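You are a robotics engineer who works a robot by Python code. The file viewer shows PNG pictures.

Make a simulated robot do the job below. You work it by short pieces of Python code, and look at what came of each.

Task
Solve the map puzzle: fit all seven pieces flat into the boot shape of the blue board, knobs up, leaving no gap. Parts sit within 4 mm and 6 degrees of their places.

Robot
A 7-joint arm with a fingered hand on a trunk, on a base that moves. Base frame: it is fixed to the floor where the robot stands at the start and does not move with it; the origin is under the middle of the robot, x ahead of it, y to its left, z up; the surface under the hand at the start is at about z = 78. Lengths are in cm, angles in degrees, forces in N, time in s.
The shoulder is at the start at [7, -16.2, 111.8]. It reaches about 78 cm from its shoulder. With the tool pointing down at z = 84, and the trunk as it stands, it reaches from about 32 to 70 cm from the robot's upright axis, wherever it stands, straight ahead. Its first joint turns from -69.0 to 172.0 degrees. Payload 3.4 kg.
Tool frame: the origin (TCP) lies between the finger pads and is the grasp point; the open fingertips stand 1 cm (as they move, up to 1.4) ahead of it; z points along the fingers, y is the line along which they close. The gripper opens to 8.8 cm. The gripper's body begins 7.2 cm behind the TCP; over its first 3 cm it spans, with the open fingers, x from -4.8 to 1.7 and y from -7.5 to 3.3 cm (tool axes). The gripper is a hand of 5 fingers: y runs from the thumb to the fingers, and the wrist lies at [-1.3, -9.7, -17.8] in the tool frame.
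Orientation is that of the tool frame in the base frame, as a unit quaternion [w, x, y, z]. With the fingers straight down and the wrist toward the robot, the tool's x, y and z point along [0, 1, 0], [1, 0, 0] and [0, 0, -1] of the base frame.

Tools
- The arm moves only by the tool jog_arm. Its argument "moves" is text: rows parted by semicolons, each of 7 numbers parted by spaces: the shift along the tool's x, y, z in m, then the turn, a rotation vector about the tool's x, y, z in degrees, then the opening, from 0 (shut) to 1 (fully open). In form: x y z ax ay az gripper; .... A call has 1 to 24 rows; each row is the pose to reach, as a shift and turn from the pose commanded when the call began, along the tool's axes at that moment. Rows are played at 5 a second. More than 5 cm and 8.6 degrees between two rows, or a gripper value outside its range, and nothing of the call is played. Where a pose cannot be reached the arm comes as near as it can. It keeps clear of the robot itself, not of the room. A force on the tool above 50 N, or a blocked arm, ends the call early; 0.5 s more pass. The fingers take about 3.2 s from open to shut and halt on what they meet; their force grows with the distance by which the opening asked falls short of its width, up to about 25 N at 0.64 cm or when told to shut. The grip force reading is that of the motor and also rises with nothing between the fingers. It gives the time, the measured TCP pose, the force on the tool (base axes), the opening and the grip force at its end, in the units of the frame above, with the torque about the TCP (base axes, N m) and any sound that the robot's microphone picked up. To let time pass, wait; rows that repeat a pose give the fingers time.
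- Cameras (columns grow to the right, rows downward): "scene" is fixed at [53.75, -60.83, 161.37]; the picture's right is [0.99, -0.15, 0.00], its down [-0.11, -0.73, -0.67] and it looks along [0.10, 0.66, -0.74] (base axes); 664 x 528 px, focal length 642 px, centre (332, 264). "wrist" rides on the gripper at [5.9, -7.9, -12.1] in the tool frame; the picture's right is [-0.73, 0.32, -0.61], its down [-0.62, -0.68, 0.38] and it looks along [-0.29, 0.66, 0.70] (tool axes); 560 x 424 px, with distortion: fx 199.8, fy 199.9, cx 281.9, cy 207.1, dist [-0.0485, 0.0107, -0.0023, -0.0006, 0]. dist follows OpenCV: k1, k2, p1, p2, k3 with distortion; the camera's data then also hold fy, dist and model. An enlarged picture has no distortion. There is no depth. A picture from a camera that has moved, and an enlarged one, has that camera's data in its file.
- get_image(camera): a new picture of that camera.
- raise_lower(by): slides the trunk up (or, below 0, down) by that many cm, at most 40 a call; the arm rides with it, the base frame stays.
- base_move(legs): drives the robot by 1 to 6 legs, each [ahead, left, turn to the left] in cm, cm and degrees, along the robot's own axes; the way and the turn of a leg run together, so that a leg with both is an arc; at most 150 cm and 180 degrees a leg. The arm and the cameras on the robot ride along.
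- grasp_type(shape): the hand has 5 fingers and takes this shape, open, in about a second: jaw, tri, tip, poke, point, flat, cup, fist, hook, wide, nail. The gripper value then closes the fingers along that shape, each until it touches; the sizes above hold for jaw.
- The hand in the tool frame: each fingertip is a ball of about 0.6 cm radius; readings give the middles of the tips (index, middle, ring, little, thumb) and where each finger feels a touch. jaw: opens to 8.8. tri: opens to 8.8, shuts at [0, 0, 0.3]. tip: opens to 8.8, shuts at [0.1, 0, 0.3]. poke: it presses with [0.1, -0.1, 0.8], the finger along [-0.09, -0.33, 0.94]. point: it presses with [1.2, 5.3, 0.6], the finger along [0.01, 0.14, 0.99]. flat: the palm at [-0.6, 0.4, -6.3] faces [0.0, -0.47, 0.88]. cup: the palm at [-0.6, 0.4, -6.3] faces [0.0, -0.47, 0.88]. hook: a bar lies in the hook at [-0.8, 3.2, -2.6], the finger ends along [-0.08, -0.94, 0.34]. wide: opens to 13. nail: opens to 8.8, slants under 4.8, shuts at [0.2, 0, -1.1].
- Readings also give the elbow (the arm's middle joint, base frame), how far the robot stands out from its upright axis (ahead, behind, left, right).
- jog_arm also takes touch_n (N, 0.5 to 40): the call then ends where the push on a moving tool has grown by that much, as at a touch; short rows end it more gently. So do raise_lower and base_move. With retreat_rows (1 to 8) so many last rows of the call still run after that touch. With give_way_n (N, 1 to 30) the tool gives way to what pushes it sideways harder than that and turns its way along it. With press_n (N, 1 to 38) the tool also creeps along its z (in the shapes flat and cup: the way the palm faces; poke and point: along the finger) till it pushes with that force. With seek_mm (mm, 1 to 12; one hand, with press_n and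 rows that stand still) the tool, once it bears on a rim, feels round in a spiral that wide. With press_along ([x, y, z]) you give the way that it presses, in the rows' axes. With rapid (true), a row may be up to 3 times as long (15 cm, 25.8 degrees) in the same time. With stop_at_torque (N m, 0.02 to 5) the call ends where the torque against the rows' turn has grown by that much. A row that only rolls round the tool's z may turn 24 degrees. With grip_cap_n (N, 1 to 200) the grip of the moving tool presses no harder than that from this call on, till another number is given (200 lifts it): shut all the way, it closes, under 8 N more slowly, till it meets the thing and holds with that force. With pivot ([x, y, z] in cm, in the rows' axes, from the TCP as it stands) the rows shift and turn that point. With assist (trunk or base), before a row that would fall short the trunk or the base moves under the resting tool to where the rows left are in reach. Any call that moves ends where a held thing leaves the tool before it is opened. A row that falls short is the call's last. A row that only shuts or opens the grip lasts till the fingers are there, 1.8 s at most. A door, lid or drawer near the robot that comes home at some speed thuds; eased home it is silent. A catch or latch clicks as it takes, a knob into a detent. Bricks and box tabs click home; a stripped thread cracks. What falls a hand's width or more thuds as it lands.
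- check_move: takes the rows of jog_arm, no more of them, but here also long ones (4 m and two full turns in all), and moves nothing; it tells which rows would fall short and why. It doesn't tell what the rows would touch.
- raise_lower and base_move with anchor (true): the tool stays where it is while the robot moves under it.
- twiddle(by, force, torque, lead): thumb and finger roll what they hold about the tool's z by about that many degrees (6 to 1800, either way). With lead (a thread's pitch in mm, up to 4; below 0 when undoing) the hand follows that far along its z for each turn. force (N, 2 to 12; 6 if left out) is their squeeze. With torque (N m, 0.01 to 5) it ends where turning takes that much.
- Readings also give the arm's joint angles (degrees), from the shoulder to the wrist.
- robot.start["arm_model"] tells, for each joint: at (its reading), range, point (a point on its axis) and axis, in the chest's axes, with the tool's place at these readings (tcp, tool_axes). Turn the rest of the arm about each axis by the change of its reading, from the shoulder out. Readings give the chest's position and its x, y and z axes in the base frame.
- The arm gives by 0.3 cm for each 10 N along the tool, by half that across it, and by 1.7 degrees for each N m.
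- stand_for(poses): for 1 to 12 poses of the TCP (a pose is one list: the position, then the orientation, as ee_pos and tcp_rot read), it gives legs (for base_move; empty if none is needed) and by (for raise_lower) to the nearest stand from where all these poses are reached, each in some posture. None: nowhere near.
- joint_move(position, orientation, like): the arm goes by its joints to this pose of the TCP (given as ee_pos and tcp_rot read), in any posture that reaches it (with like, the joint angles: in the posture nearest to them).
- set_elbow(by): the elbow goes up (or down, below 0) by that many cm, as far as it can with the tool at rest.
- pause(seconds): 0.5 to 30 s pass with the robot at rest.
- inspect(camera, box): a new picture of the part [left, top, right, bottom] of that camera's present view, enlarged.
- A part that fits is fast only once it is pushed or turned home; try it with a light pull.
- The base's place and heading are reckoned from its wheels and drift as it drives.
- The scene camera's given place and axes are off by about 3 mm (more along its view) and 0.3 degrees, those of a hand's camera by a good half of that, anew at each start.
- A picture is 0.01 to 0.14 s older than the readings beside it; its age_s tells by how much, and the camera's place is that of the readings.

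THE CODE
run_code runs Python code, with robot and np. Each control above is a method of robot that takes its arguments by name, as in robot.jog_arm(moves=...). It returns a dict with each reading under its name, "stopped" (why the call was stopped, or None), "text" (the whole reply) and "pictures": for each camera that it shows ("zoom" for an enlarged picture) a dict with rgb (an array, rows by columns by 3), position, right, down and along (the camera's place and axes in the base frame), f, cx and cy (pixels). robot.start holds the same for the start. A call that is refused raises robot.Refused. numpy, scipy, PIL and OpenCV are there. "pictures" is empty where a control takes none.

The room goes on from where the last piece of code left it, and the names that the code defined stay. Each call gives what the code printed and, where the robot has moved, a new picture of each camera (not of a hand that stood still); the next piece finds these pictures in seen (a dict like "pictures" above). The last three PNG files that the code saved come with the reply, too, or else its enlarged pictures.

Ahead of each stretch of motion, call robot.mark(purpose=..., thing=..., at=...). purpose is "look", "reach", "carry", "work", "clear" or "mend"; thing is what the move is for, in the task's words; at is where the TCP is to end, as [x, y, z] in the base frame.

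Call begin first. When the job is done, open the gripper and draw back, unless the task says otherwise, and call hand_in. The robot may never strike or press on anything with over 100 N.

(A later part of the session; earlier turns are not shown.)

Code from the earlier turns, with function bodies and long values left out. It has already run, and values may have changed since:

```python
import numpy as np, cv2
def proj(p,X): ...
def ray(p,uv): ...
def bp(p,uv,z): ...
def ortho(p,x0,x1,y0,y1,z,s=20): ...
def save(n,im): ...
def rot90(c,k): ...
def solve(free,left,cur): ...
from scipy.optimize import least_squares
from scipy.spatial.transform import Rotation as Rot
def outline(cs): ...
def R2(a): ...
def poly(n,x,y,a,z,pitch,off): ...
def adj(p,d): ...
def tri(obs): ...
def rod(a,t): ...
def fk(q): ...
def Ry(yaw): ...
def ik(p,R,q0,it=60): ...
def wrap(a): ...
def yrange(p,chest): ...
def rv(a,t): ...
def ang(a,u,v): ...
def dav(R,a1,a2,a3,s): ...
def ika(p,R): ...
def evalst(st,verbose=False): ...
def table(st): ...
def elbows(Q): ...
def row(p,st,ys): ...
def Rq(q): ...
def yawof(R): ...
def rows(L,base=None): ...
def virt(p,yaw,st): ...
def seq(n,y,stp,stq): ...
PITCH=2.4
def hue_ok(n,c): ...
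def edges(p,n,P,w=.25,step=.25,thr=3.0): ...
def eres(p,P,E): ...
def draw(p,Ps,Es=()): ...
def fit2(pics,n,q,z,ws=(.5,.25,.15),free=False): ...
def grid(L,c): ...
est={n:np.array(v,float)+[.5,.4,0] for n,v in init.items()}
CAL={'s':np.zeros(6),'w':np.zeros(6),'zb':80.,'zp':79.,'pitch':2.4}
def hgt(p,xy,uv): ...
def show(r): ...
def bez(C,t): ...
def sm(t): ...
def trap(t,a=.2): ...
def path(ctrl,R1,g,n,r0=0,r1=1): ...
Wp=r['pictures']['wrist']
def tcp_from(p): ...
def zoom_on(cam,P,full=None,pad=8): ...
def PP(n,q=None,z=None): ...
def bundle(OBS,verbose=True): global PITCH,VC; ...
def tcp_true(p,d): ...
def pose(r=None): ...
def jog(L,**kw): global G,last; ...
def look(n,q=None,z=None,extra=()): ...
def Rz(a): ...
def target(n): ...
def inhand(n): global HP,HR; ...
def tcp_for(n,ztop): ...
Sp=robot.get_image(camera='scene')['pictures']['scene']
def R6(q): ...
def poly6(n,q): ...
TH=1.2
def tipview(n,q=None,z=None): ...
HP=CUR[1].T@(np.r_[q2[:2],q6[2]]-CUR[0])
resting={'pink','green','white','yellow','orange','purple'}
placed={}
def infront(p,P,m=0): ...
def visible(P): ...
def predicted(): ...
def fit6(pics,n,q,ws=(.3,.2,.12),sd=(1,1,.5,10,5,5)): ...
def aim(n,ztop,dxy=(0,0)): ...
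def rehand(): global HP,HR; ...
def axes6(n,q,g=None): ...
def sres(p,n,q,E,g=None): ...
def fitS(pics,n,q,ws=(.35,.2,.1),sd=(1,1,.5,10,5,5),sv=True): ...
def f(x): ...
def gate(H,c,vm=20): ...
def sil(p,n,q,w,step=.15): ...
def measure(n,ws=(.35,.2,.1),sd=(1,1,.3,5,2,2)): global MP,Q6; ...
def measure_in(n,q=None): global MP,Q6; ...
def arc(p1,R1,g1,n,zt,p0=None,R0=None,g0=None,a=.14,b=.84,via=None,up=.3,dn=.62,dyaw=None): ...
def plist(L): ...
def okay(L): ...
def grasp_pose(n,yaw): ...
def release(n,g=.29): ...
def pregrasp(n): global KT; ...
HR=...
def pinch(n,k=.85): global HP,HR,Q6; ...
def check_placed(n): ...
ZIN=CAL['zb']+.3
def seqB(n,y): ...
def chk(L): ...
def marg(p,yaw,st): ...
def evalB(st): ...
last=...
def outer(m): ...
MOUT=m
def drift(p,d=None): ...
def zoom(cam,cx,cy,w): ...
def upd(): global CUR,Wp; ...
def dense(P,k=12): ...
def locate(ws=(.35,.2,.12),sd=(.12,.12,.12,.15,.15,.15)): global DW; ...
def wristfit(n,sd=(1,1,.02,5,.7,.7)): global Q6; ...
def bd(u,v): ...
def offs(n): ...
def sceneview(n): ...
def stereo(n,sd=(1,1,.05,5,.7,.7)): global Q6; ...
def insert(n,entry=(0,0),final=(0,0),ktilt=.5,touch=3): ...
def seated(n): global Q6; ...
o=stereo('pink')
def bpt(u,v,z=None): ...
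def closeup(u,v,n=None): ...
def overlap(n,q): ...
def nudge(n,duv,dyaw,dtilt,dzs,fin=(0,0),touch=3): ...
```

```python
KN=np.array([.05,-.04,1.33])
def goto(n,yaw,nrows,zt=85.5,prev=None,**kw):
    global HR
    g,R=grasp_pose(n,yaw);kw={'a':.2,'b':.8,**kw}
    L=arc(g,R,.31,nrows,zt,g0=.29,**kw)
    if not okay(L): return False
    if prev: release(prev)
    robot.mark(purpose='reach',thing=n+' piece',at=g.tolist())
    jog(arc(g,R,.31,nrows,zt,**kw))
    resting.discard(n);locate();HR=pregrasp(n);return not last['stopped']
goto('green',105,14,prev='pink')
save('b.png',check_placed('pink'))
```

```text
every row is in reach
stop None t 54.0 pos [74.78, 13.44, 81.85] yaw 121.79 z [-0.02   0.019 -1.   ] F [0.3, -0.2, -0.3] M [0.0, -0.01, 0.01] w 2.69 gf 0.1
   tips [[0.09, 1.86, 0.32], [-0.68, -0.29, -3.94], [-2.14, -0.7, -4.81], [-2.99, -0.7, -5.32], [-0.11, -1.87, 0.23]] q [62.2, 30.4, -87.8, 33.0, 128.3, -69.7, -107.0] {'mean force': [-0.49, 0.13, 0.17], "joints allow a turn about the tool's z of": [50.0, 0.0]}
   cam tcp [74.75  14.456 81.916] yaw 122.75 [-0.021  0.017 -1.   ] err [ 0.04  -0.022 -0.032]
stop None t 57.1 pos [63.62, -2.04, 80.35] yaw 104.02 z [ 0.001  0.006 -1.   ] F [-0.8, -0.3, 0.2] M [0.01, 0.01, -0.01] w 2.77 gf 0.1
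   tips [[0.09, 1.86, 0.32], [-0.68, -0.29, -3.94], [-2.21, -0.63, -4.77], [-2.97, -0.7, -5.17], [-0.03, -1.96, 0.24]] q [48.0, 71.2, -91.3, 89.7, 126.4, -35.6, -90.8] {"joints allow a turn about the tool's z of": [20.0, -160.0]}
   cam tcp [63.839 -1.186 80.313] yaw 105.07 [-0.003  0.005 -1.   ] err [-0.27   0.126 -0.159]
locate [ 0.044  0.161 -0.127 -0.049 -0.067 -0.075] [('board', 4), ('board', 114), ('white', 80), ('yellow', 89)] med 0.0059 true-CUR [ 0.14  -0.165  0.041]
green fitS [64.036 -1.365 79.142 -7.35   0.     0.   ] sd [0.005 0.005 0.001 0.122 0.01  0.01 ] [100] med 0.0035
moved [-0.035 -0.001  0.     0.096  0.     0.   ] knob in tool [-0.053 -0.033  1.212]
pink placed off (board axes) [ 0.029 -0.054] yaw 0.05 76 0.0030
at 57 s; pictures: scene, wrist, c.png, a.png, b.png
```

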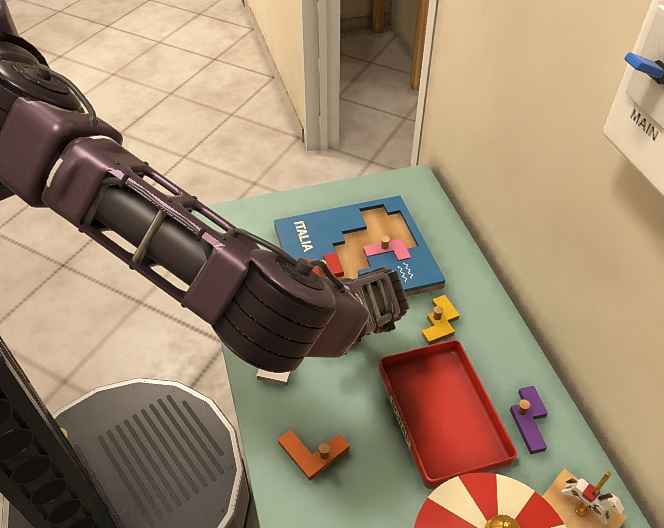

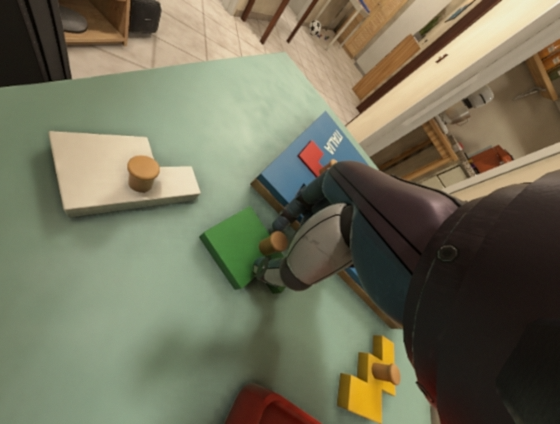

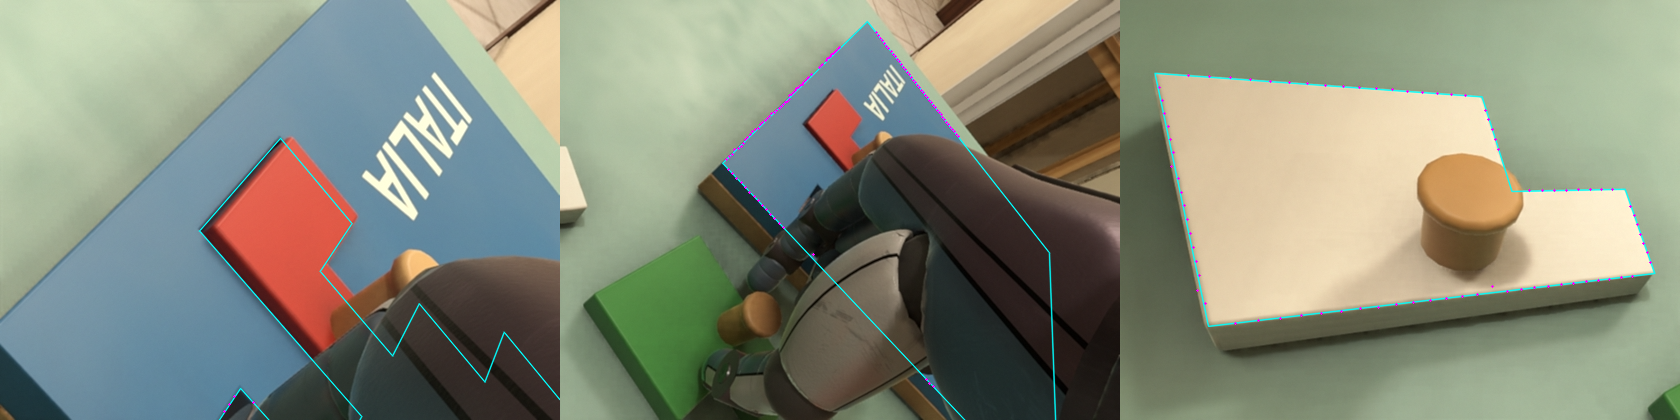

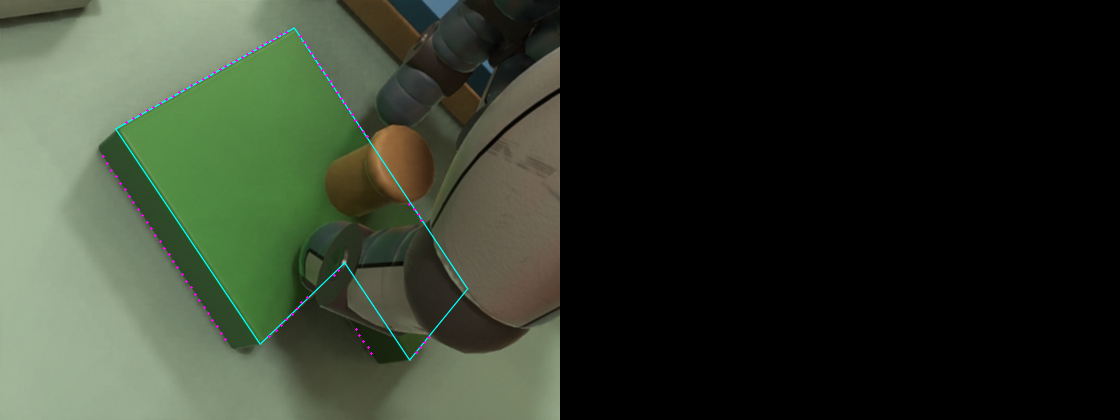

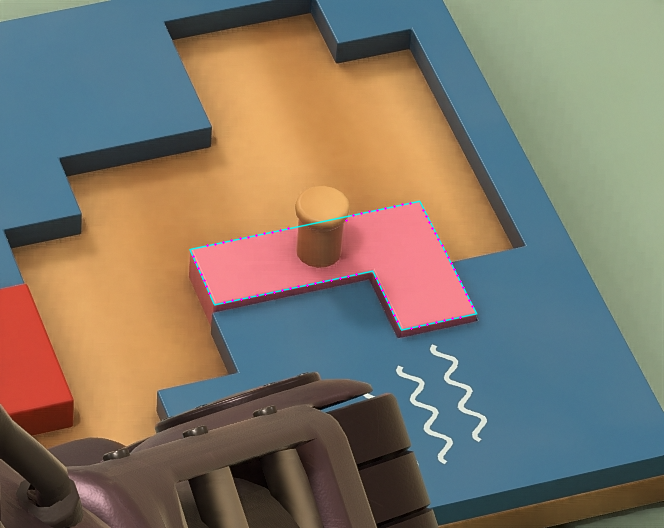

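```python
def carry(n,nrows,entry=(0,0),gap=.4,zt=86.3,**kw):
    p,R=tcp_for(n,CAL['zb']+TH+gap);p[:2]+=bd(*entry)
    robot.mark(purpose='carry',thing=n+' piece',at=tcp_for(n,ZIN)[0].tolist())
    p=p-.7*(tcp_true(Wp,DW)[0]-CUR[0])
    L=arc(p,R,0,nrows,zt,**{'a':.14,'b':.78,'up':.3,'dn':.62,**kw})
    if not okay(L): return False
    jog(L);return not last['stopped']
pinch('green')
if abs(KT[0]-KN[0])<.15 and carry('green',18):
    locate();wristfit('green');offs('green');overlap('green',Q6);sceneview('green')
```

```text
stop None t 59.0 pos [63.78, -2.03, 80.49] yaw 104.02 z [ 0.003  0.006 -1.   ] F [-0.8, -0.4, -0.1] M [0.04, 0.02, 0.02] w 0.73 gf 4.9
   tips [[0.06, 0.92, 0.41], [-0.69, -0.35, -4.52], [-2.18, -0.64, -5.11], [-3.0, -0.7, -5.5], [0.03, -1.22, 0.2]] q [48.1, 71.1, -91.2, 89.6, 126.3, -35.8, -90.7] {'mean force': [0.18, 0.13, 0.48], 'touch': [[0.07, 0.53, 0.41], None, None, None, [0.15, -0.8, 0.2]], "joints allow a turn about the tool's z of": [20.0, -160.0]}
   cam tcp [64.143 -1.178 80.358] yaw 104.94 [ 0.     0.004 -1.   ] err [ 0.221 -0.02  -0.014]
locate [-0.066  0.007 -0.097  0.064 -0.115 -0.083] [('board', 11), ('board', 109), ('white', 80), ('yellow', 89)] med 0.0044 true-CUR [-0.075 -0.109  0.013]
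green fitS [64.033 -1.44  79.142 -7.982  0.    -0.   ] sd [0.005 0.005 0.001 0.124 0.01  0.01 ] [109] med 0.0059
moved [-0.038 -0.076  0.    -0.536  0.    -0.   ] knob in tool [ 0.074 -0.142  1.229]
every row is in reach
stop None t 62.9 pos [70.08, 12.99, 83.21] yaw 29.59 z [ 0.001  0.002 -1.   ] F [-0.3, -0.1, -0.6] M [-0.01, 0.04, 0.01] w 0.69 gf 4.0
   tips [[0.06, 0.92, 0.41], [-0.58, -0.19, -4.82], [-2.11, -0.54, -5.45], [-3.14, -0.6, -5.81], [0.03, -1.22, 0.2]] q [48.0, 51.9, -81.4, 102.8, 21.9, -54.0, 70.8] {'touch': [[-0.03, 0.5, 0.37], None, None, None, [0.1, -0.82, 0.27]], "joints allow a turn about the tool's z of": [30.0, -40.0]}
   cam tcp [70.215 13.839 83.148] yaw 30.49 [ 0.002  0.005 -1.   ] err [ 0.094 -0.039  0.081]
locate [-0.008  0.052 -0.1    0.056 -0.08   0.001] [('board', 78), ('board', 125), ('board', 214), ('yellow', 91)] med 0.0035 true-CUR [-0.099 -0.026  0.036]
pred [ 69.958  13.81   81.954 -82.573   0.191   0.031]
green fitS [ 69.937  13.739  81.964 -83.38   -2.258   1.563] sd [0.008 0.004 0.011 0.113 0.207 0.288] [94] med 0.0044
OFF board axes [ 0.017 -0.059] yaw -0.66 tilt [-2.258  1.563] gap 0.52
(3, 5) [ 0.02  -0.061] bottom vs rim 0.50
(3, 3) [-0.032 -0.058] bottom vs rim 0.67
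(4, 3) [-0.033 -0.087] bottom vs rim 0.60
(4, 2) [-0.059 -0.085] bottom vs rim 0.68
(5, 2) [-0.061 -0.113] bottom vs rim 0.61
(5, 5) [ 0.017 -0.118] bottom vs rim 0.35
at 63 s; pictures: scene, wrist, c.png, a.png, b.png
```

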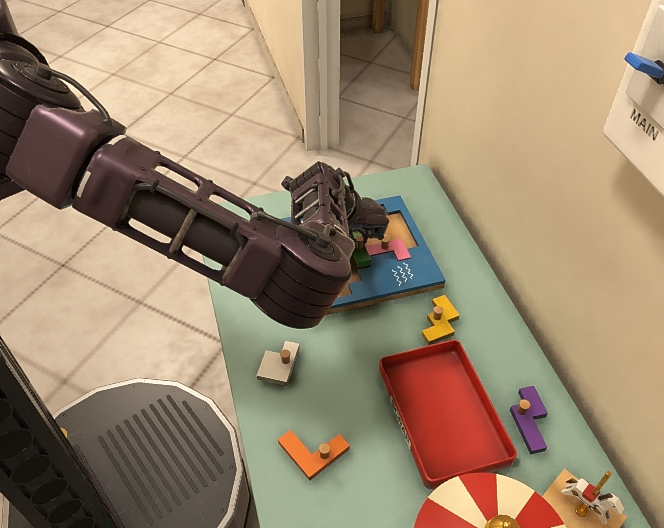

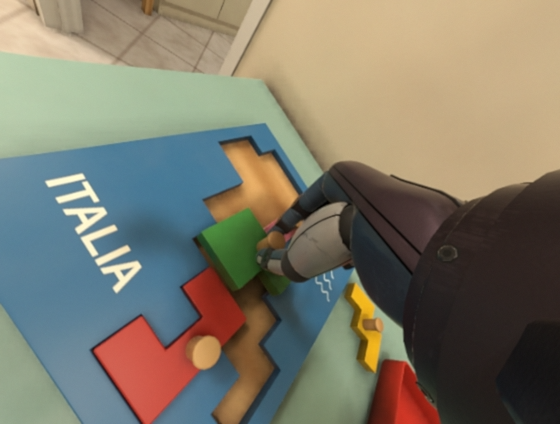

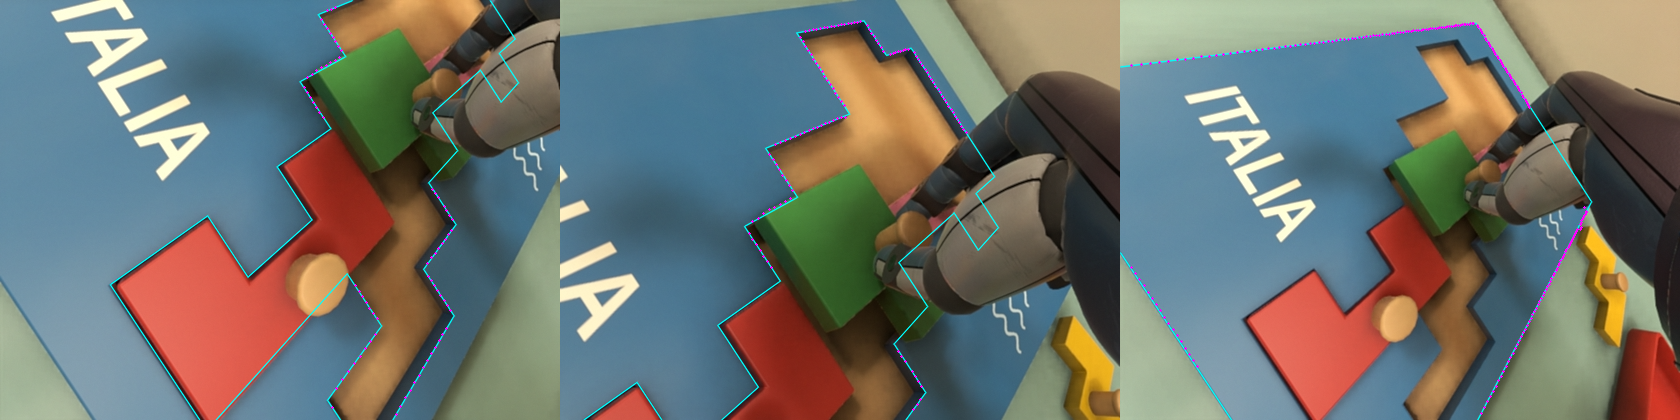

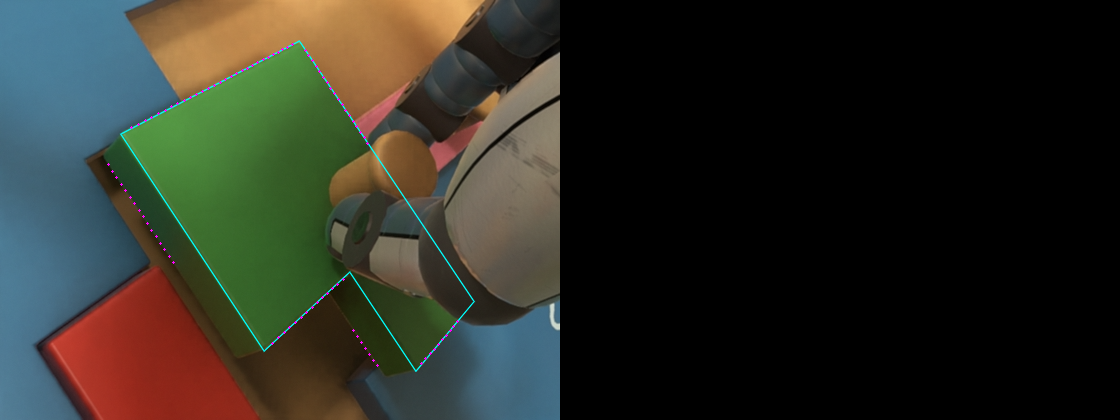

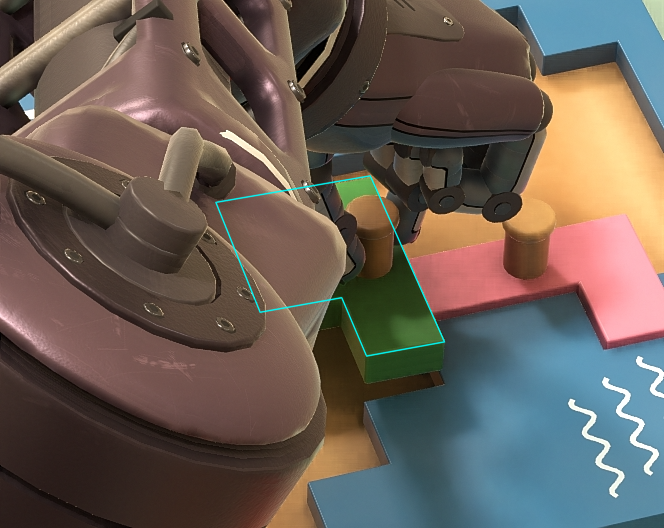

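```python
def settle(n,gap=.12,entry=(0,0),ktilt=.9,touch=3):
    t=target(n);c=CUR[0]+CUR[1]@HP
    w=np.radians([-ktilt*Q6[4],-ktilt*Q6[5],wrap(t[2]-Q6[3])]);d=np.r_[t[:2]+bd(*entry),CAL['zb']+TH+gap]-Q6[:3];L=[]
    for s,sz in[(.6,.1),(1,.3),(1,.7),(1,1)]:
        dR=Rot.from_rotvec(w*s).as_matrix();L.append((c+dR@(CUR[0]-c)+d*[s,s,sz],dR@CUR[1],0))
    jog(L,touch_n=touch)
stereo('green',(1,1,.05,5,2,2));overlap('green',Q6);rehand()
settle('green');locate();stereo('green',(.05,.05,.03,.5,.5,.5));overlap('green',Q6)
```

```text
pred [ 69.958  13.81   81.954 -82.573   0.191   0.031]
green fitS [ 69.955  13.739  81.943 -83.448  -2.511   1.748] sd [0.005 0.004 0.007 0.093 0.137 0.288] [53, 94] med 0.0055
OFF board axes [ 0.035 -0.061] yaw -0.73 tilt [-2.511  1.748] gap 0.50
(3, 5) [ 0.037 -0.064] bottom vs rim 0.48
(3, 3) [-0.019 -0.06 ] bottom vs rim 0.67
(4, 3) [-0.021 -0.092] bottom vs rim 0.58
(4, 2) [-0.05 -0.09] bottom vs rim 0.68
(5, 2) [-0.051 -0.121] bottom vs rim 0.60
(5, 5) [ 0.034 -0.127] bottom vs rim 0.32
HP [ 0.014 -0.181  1.24 ]
stop None t 63.9 pos [69.89, 12.84, 82.75] yaw 30.33 z [ 0.031  0.038 -0.999] F [-0.2, -0.2, 0.2] M [-0.02, 0.0, 0.03] w 0.68 gf 5.4
   tips [[0.06, 0.92, 0.41], [-0.58, -0.19, -4.82], [-2.11, -0.54, -5.45], [-3.14, -0.6, -5.81], [0.03, -1.22, 0.2]] q [45.9, 52.7, -80.8, 103.1, 17.8, -51.3, 72.8] {'touch': [[0.01, 0.45, 0.32], None, None, None, [0.03, -0.94, 0.36]], "joints allow a turn about the tool's z of": [130.0, -40.0]}
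   cam tcp [70.086 13.831 82.736] yaw 31.30 [ 0.027  0.039 -0.999] err [-0.051 -0.016 -0.042]
locate [-0.005  0.143 -0.116  0.093  0.    -0.032] [('board', 76), ('board', 120), ('board', 219), ('yellow', 91)] med 0.0041 true-CUR [-0.113 -0.114  0.023]
pred [ 69.847  13.683  81.512 -82.624  -0.592   0.272]
green fitS [ 69.851  13.679  81.519 -82.759  -0.938   0.546] sd [0.007 0.004 0.008 0.108 0.164 0.338] [46, 84] med 0.0047
OFF board axes [-0.076 -0.107] yaw -0.04 tilt [-0.938  0.546] gap 0.07
(3, 5) [-0.087 -0.123] bottom vs rim 0.06
(3, 3) [-0.09  -0.122] bottom vs rim 0.13
(4, 3) [-0.09  -0.124] bottom vs rim 0.10
(4, 2) [-0.092 -0.124] bottom vs rim 0.14
(5, 2) [-0.092 -0.126] bottom vs rim 0.11
(5, 5) [-0.087 -0.126] bottom vs rim 0.01
at 64 s; pictures: scene, wrist, c.png, a.png
```

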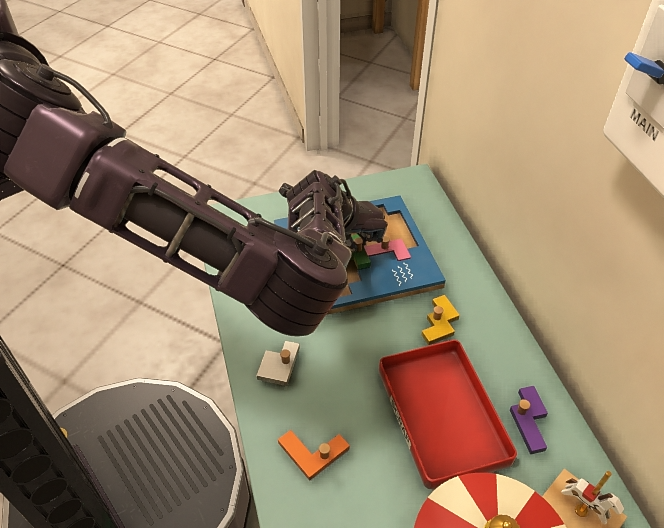

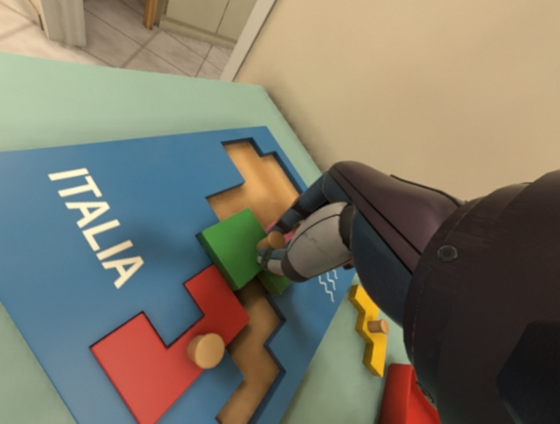

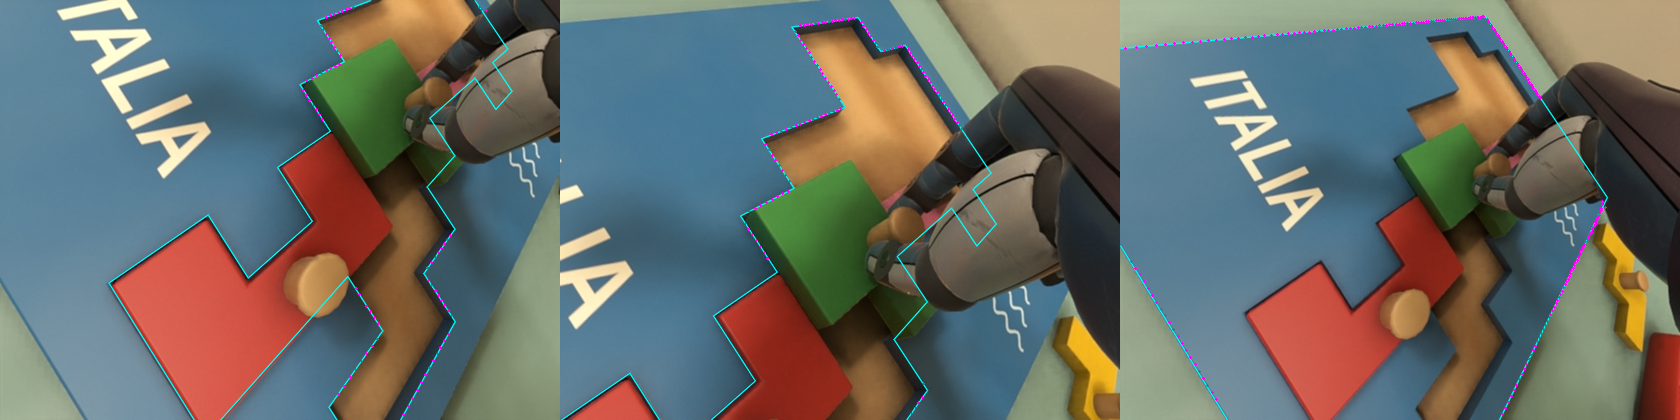

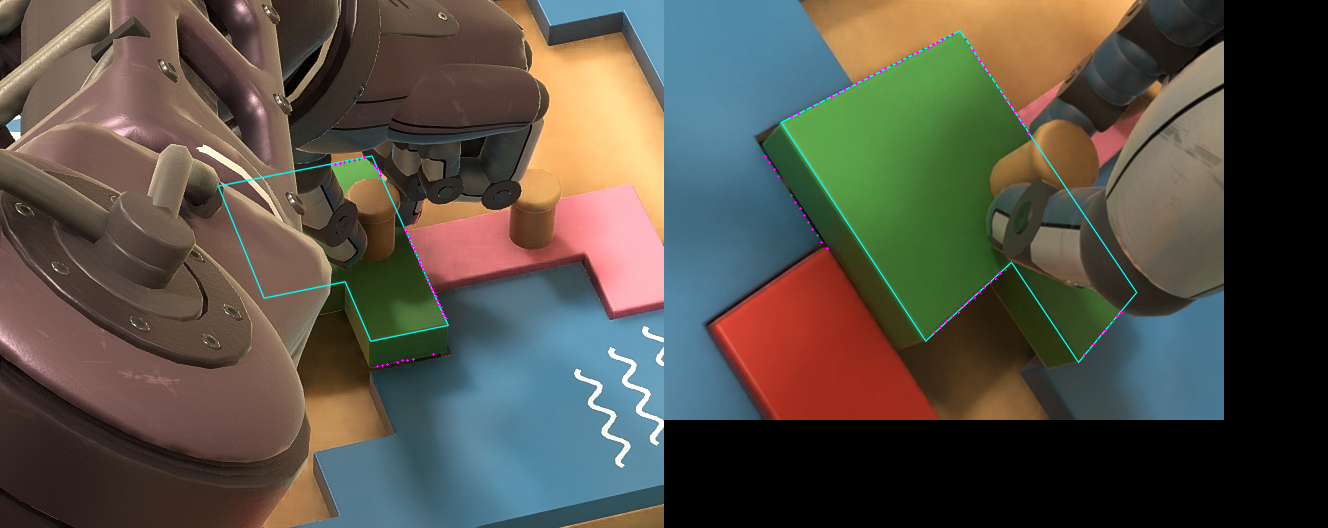

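```python
def drop(n,entry=(0,0),final=None,k=1.0,touch=3):
    t=target(n);bot=Q6[:3]-R6(Q6)[:,2]*TH*.8;final=entry if final is None else final
    d=(t[:2]+bd(*entry)-bot[:2])*k;zr=CAL['zb']+TH;gap=Q6[2]-zr;L=[]
    zs=([Q6[2]-.01] if gap<.25 else [zr+gap*.75,zr+gap*.4])+[min(zr,Q6[2]-.04),zr-.15,zr-.38,zr-.63,ZIN+.08,ZIN-.02]
    for z in zs:
        s=sm((zr-.4-z)/.45);L.append((CUR[0]+np.r_[d+(bd(*final)-bd(*entry))*s,z-Q6[2]],CUR[1],0))
    print('shift',d);jog(L,touch_n=touch)
rehand();drop('green',k=.9);seated('green');overlap('green',Q6)
```

```text
HP [ 0.009 -0.179  1.234]
shift [0.064 0.118]
stop None t 65.8 pos [69.9, 13.01, 81.88] yaw 30.33 z [ 0.031  0.038 -0.999] F [1.3, -1.9, -0.3] M [0.01, 0.02, -0.01] w 0.7 gf 5.1
   tips [[0.06, 0.92, 0.41], [-0.58, -0.19, -4.82], [-2.1, -0.44, -5.39], [-3.14, -0.6, -5.81], [0.03, -1.22, 0.2]] q [44.9, 51.6, -80.7, 101.2, 16.6, -50.3, 73.1] {'touch': [[0.13, 0.47, 0.45], None, None, None, [0.12, -0.8, 0.3]], "joints allow a turn about the tool's z of": [40.0, -40.0]}
   cam tcp [70.053 13.901 81.73 ] yaw 31.19 [ 0.03   0.039 -0.999] err [-0.097 -0.048 -0.014]
locate [ 0.034  0.051 -0.067  0.063 -0.107 -0.112] [('board', 57), ('board', 123), ('board', 194), ('yellow', 67)] med 0.0039 true-CUR [-0.049 -0.044  0.035]
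pred [ 69.882  13.82   80.526 -82.865  -0.89    0.41 ]
green fit6 [ 69.836  13.827  80.569 -82.536   0.14    0.771] sd [0.01  0.006 0.016 0.169 0.276 0.409] [63, 106] med 0.0046
off target [-0.077  0.032] yaw 0.18 top above board [0.38 0.36 0.33 0.32 0.29 0.32]
OFF board axes [-0.072  0.042] yaw 0.18 tilt [0.14  0.771] gap -0.88
(3, 5) [-0.098  0.035] bottom vs rim -0.82
(3, 3) [-0.084  0.035] bottom vs rim -0.84
(4, 3) [-0.084  0.043] bottom vs rim -0.87
(4, 2) [-0.076  0.043] bottom vs rim -0.88
(5, 2) [-0.077  0.05 ] bottom vs rim -0.91
(5, 5) [-0.099  0.05 ] bottom vs rim -0.88
at 66 s; pictures: scene, wrist, c.png, a.png
```

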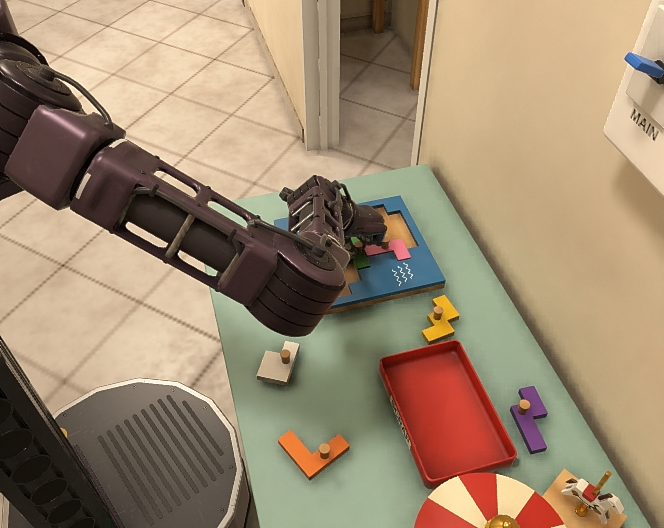

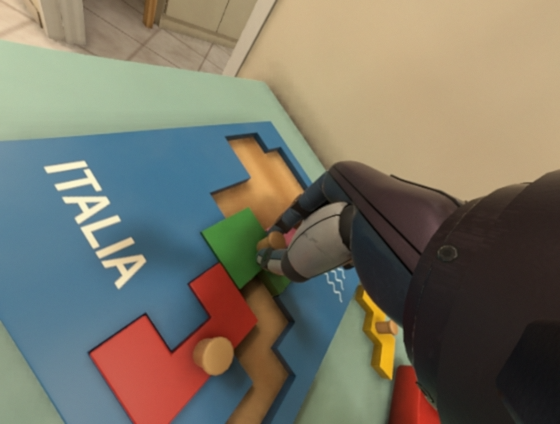

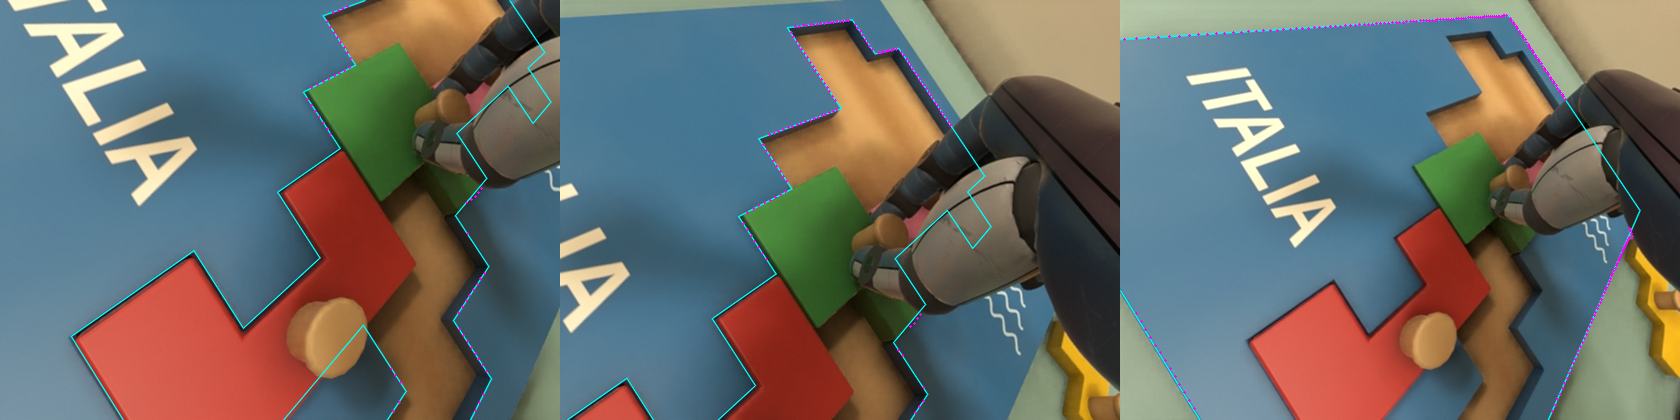

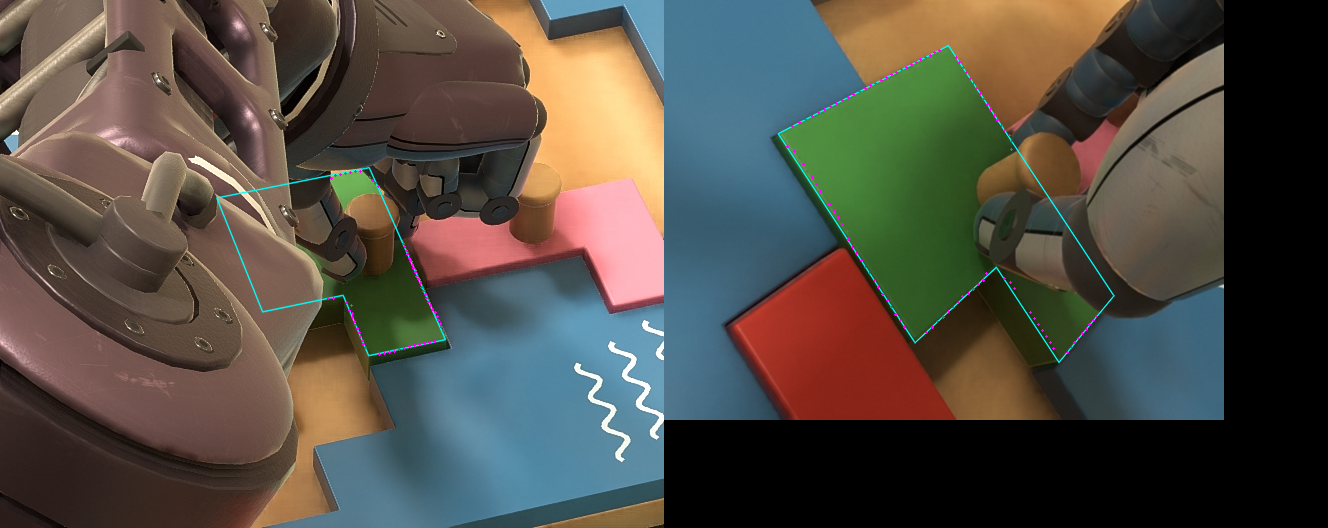

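```python
EASE=np.zeros(3)
def release(n,g=.29):
    global EASE
    robot.mark(purpose='clear',thing=n+' piece',at=[float(CUR[0][0]),float(CUR[0][1]),float(CUR[0][2]+3)])
    p=CUR[0]+EASE
    jog(([(p,CUR[1],0)] if EASE.any() else [])+[(p,CUR[1],g)]);placed[n]=target(n);EASE=np.zeros(3)
EASE=np.r_[bd(.1,-.08),0]
goto('yellow',76,15,prev='green')
def check_board():
    zs=[adj(zoom('scene',x,y,110),CAL['s']) for x,y in [(320,240),(395,228),(330,285),(400,272)]];Es=[edges(z,'board',outer(MOUT),.15) for z in zs];b0=est['board'].copy()
    def f(b):
        est['board']=b;O=outer(MOUT);est['board']=b0;return np.concatenate([eres(z,O,E) for z,E in zip(zs,Es)])
    r=least_squares(f,b0,loss='cauchy',f_scale=.02);print('board moved',r.x-b0,[len(E) for E in Es]);return r.x
check_board()
save('b.png',zoom('scene',360,255,190)['rgb'])
```

```text
every row is in reach
stop None t 67.5 pos [70.17, 12.97, 81.85] yaw 30.33 z [ 0.031  0.038 -0.999] F [-0.5, -0.4, -0.2] M [0.0, -0.01, 0.0] w 2.63 gf 0.1
   tips [[-0.02, 1.82, 0.3], [-0.69, -0.23, -4.01], [-2.11, -0.74, -4.8], [-3.15, -0.73, -5.33], [-0.02, -1.89, 0.3]] q [44.9, 51.6, -80.7, 100.9, 16.8, -49.9, 72.9] {"joints allow a turn about the tool's z of": [40.0, -40.0]}
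   cam tcp [70.09  13.962 81.629] yaw 31.38 [ 0.028  0.039 -0.999] err [-0.073  0.127 -0.101]
stop None t 71.1 pos [79.97, -2.03, 80.55] yaw 74.94 z [ 0.003 -0.006 -1.   ] F [-0.5, 0.5, 0.3] M [-0.03, 0.01, -0.01] w 2.81 gf 0.1
   tips [[0.04, 1.9, 0.33], [-0.69, -0.23, -4.01], [-2.09, -0.61, -4.75], [-3.11, -0.75, -5.22], [0.03, -2.11, 0.26]] q [50.6, 55.1, -79.5, 51.1, 130.1, -42.3, -79.9] {"joints allow a turn about the tool's z of": [20.0, -20.0]}
   cam tcp [80.296 -0.811 80.384] yaw 75.91 [ 0.002 -0.    -1.   ] err [ 0.079  0.07  -0.088]
locate [-0.029  0.098 -0.203 -0.078 -0.075 -0.12 ] [('board', 22), ('board', 111), ('board', 191)] med 0.0024 true-CUR [-0.074 -0.221  0.072]
yellow fitS [80.16  -0.855 79.142 15.69  -0.     0.   ] sd [0.005 0.005 0.001 0.107 0.01  0.01 ] [105] med 0.0060
moved [ 0.002  0.053 -0.    -0.164 -0.     0.   ] knob in tool [0.106 0.159 1.314]
board moved [ 0.006 -0.005  0.014] [67, 116, 0, 33]
at 71 s; pictures: scene, wrist, c.png, a.png, b.png
```

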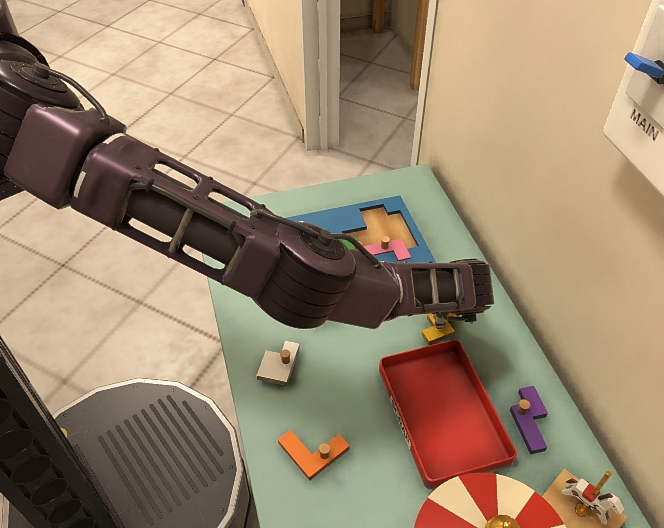

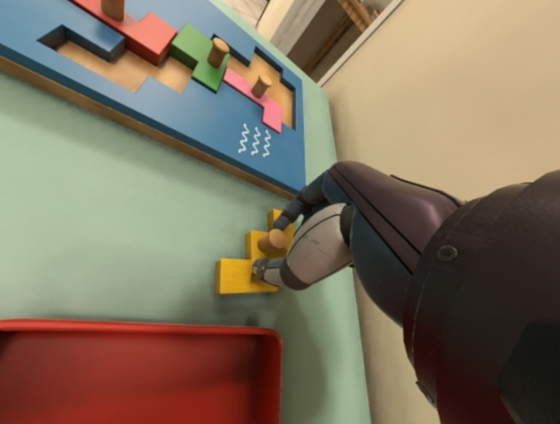

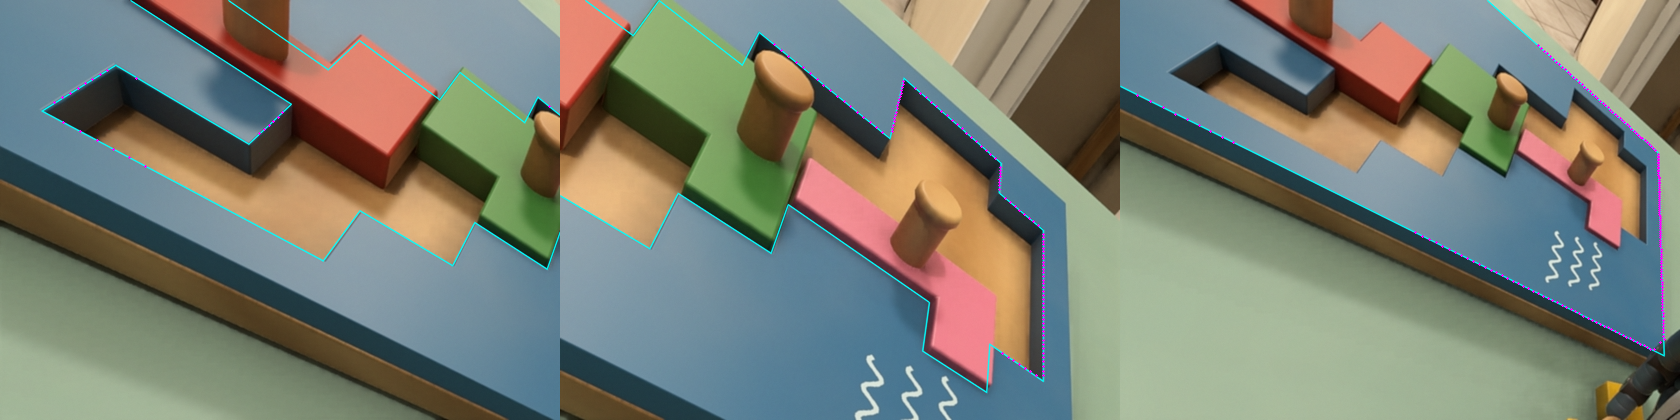

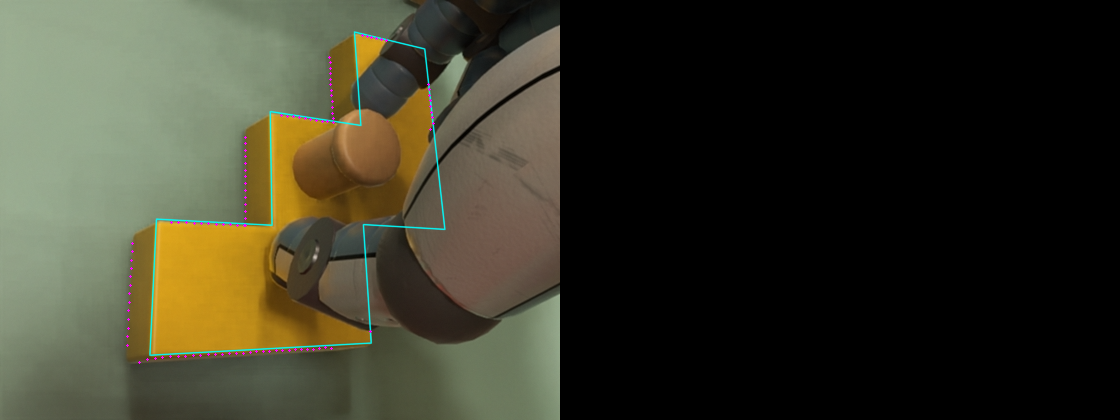

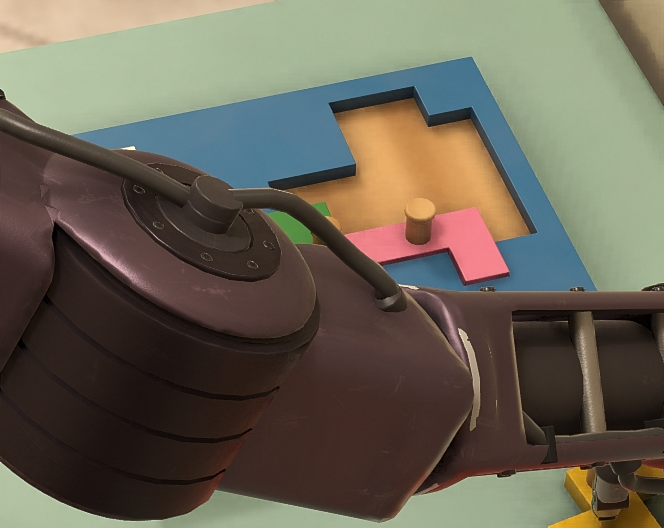

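```python
def pretilt(a=1.3):
    global HR,HP
    HR=Rot.from_euler('x',a,degrees=True).as_matrix()@HR;HP=HP+[0,-np.radians(a),0]
pinch('yellow',k=.7)
if abs(KT[0]-KN[0])<.15:
    pretilt()
    if carry('yellow',16,gap=.5,zt=86):
        locate();stereo('yellow',(1,1,.03,5,1.5,1.5));overlap('yellow',Q6)
```

```text
stop None t 73.0 pos [80.0, -1.97, 80.53] yaw 74.94 z [ 0.003 -0.008 -1.   ] F [0.3, 0.1, -0.3] M [-0.02, -0.01, -0.02] w 1.02 gf 4.7
   tips [[-0.03, 1.1, 0.26], [-0.68, -0.29, -4.37], [-2.09, -0.58, -5.02], [-2.96, -0.7, -5.48], [0.03, -1.01, 0.2]] q [50.6, 55.2, -79.6, 51.6, 129.9, -42.0, -79.5] {'mean force': [-0.12, -0.17, -0.02], 'touch': [[0.04, 0.81, 0.25], None, None, None, [0.1, -0.55, 0.23]], "joints allow a turn about the tool's z of": [20.0, -20.0]}
   cam tcp [80.068 -0.973 80.484] yaw 75.86 [ 0.001 -0.003 -1.   ] err [-0.224 -0.307  0.092]
locate [ 0.053  0.023  0.054  0.021  0.02  -0.09 ] [('board', 26), ('board', 112), ('board', 190)] med 0.0028 true-CUR [ 0.082  0.025 -0.007]
yellow fitS [80.143 -0.773 79.142 14.768 -0.    -0.   ] sd [0.005 0.005 0.001 0.114 0.01  0.01 ] [106] med 0.0086
moved [-0.016  0.134 -0.    -1.085 -0.    -0.   ] knob in tool [0.053 0.171 1.335]
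every row is in reach
stop None t 76.7 pos [65.71, 7.4, 83.46] yaw 67.40 z [ 0.008  0.021 -1.   ] F [0.0, 0.3, -0.8] M [0.0, 0.01, -0.03] w 1.02 gf 5.2
   tips [[-0.04, 1.17, 0.29], [-0.68, -0.28, -4.68], [-2.09, -0.61, -5.32], [-3.16, -0.62, -5.78], [0.03, -1.01, 0.2]] q [54.0, 66.6, -94.1, 106.1, 48.1, -22.3, 21.0] {'touch': [[-0.03, 0.79, 0.33], None, None, None, [0.13, -0.46, 0.22]], "joints allow a turn about the tool's z of": [70.0, 0.0]}
   cam tcp [65.84   8.261 83.334] yaw 68.42 [ 0.007  0.023 -1.   ] err [0.156 0.034 0.05 ]
locate [-0.028  0.001 -0.057  0.075 -0.045 -0.054] [('board', 64), ('board', 64), ('board', 273)] med 0.0038 true-CUR [-0.063 -0.013  0.021]
pred [65.792  8.437 82.024  7.266  0.293  0.181]
yellow fitS [65.784  8.455 81.987  7.148  0.958 -0.299] sd [0.008 0.01  0.018 0.112 0.21  0.395] [6, 85] med 0.0046
OFF board axes [0.028 0.026] yaw -0.14 tilt [ 0.958 -0.299] gap 0.54
(1, 0) [0.028 0.054] bottom vs rim 0.46
(3, 0) [0.028 0.043] bottom vs rim 0.49
(3, 1) [0.034 0.043] bottom vs rim 0.53
(4, 1) [0.034 0.037] bottom vs rim 0.55
(4, 3) [0.044 0.036] bottom vs rim 0.62
(3, 3) [0.044 0.042] bottom vs rim 0.61
(3, 2) [0.039 0.042] bottom vs rim 0.57
(2, 2) [0.039 0.048] bottom vs rim 0.55
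(2, 1) [0.033 0.048] bottom vs rim 0.51
(1, 1) [0.033 0.054] bottom vs rim 0.49
at 77 s; pictures: scene, wrist, c.png, a.png
```

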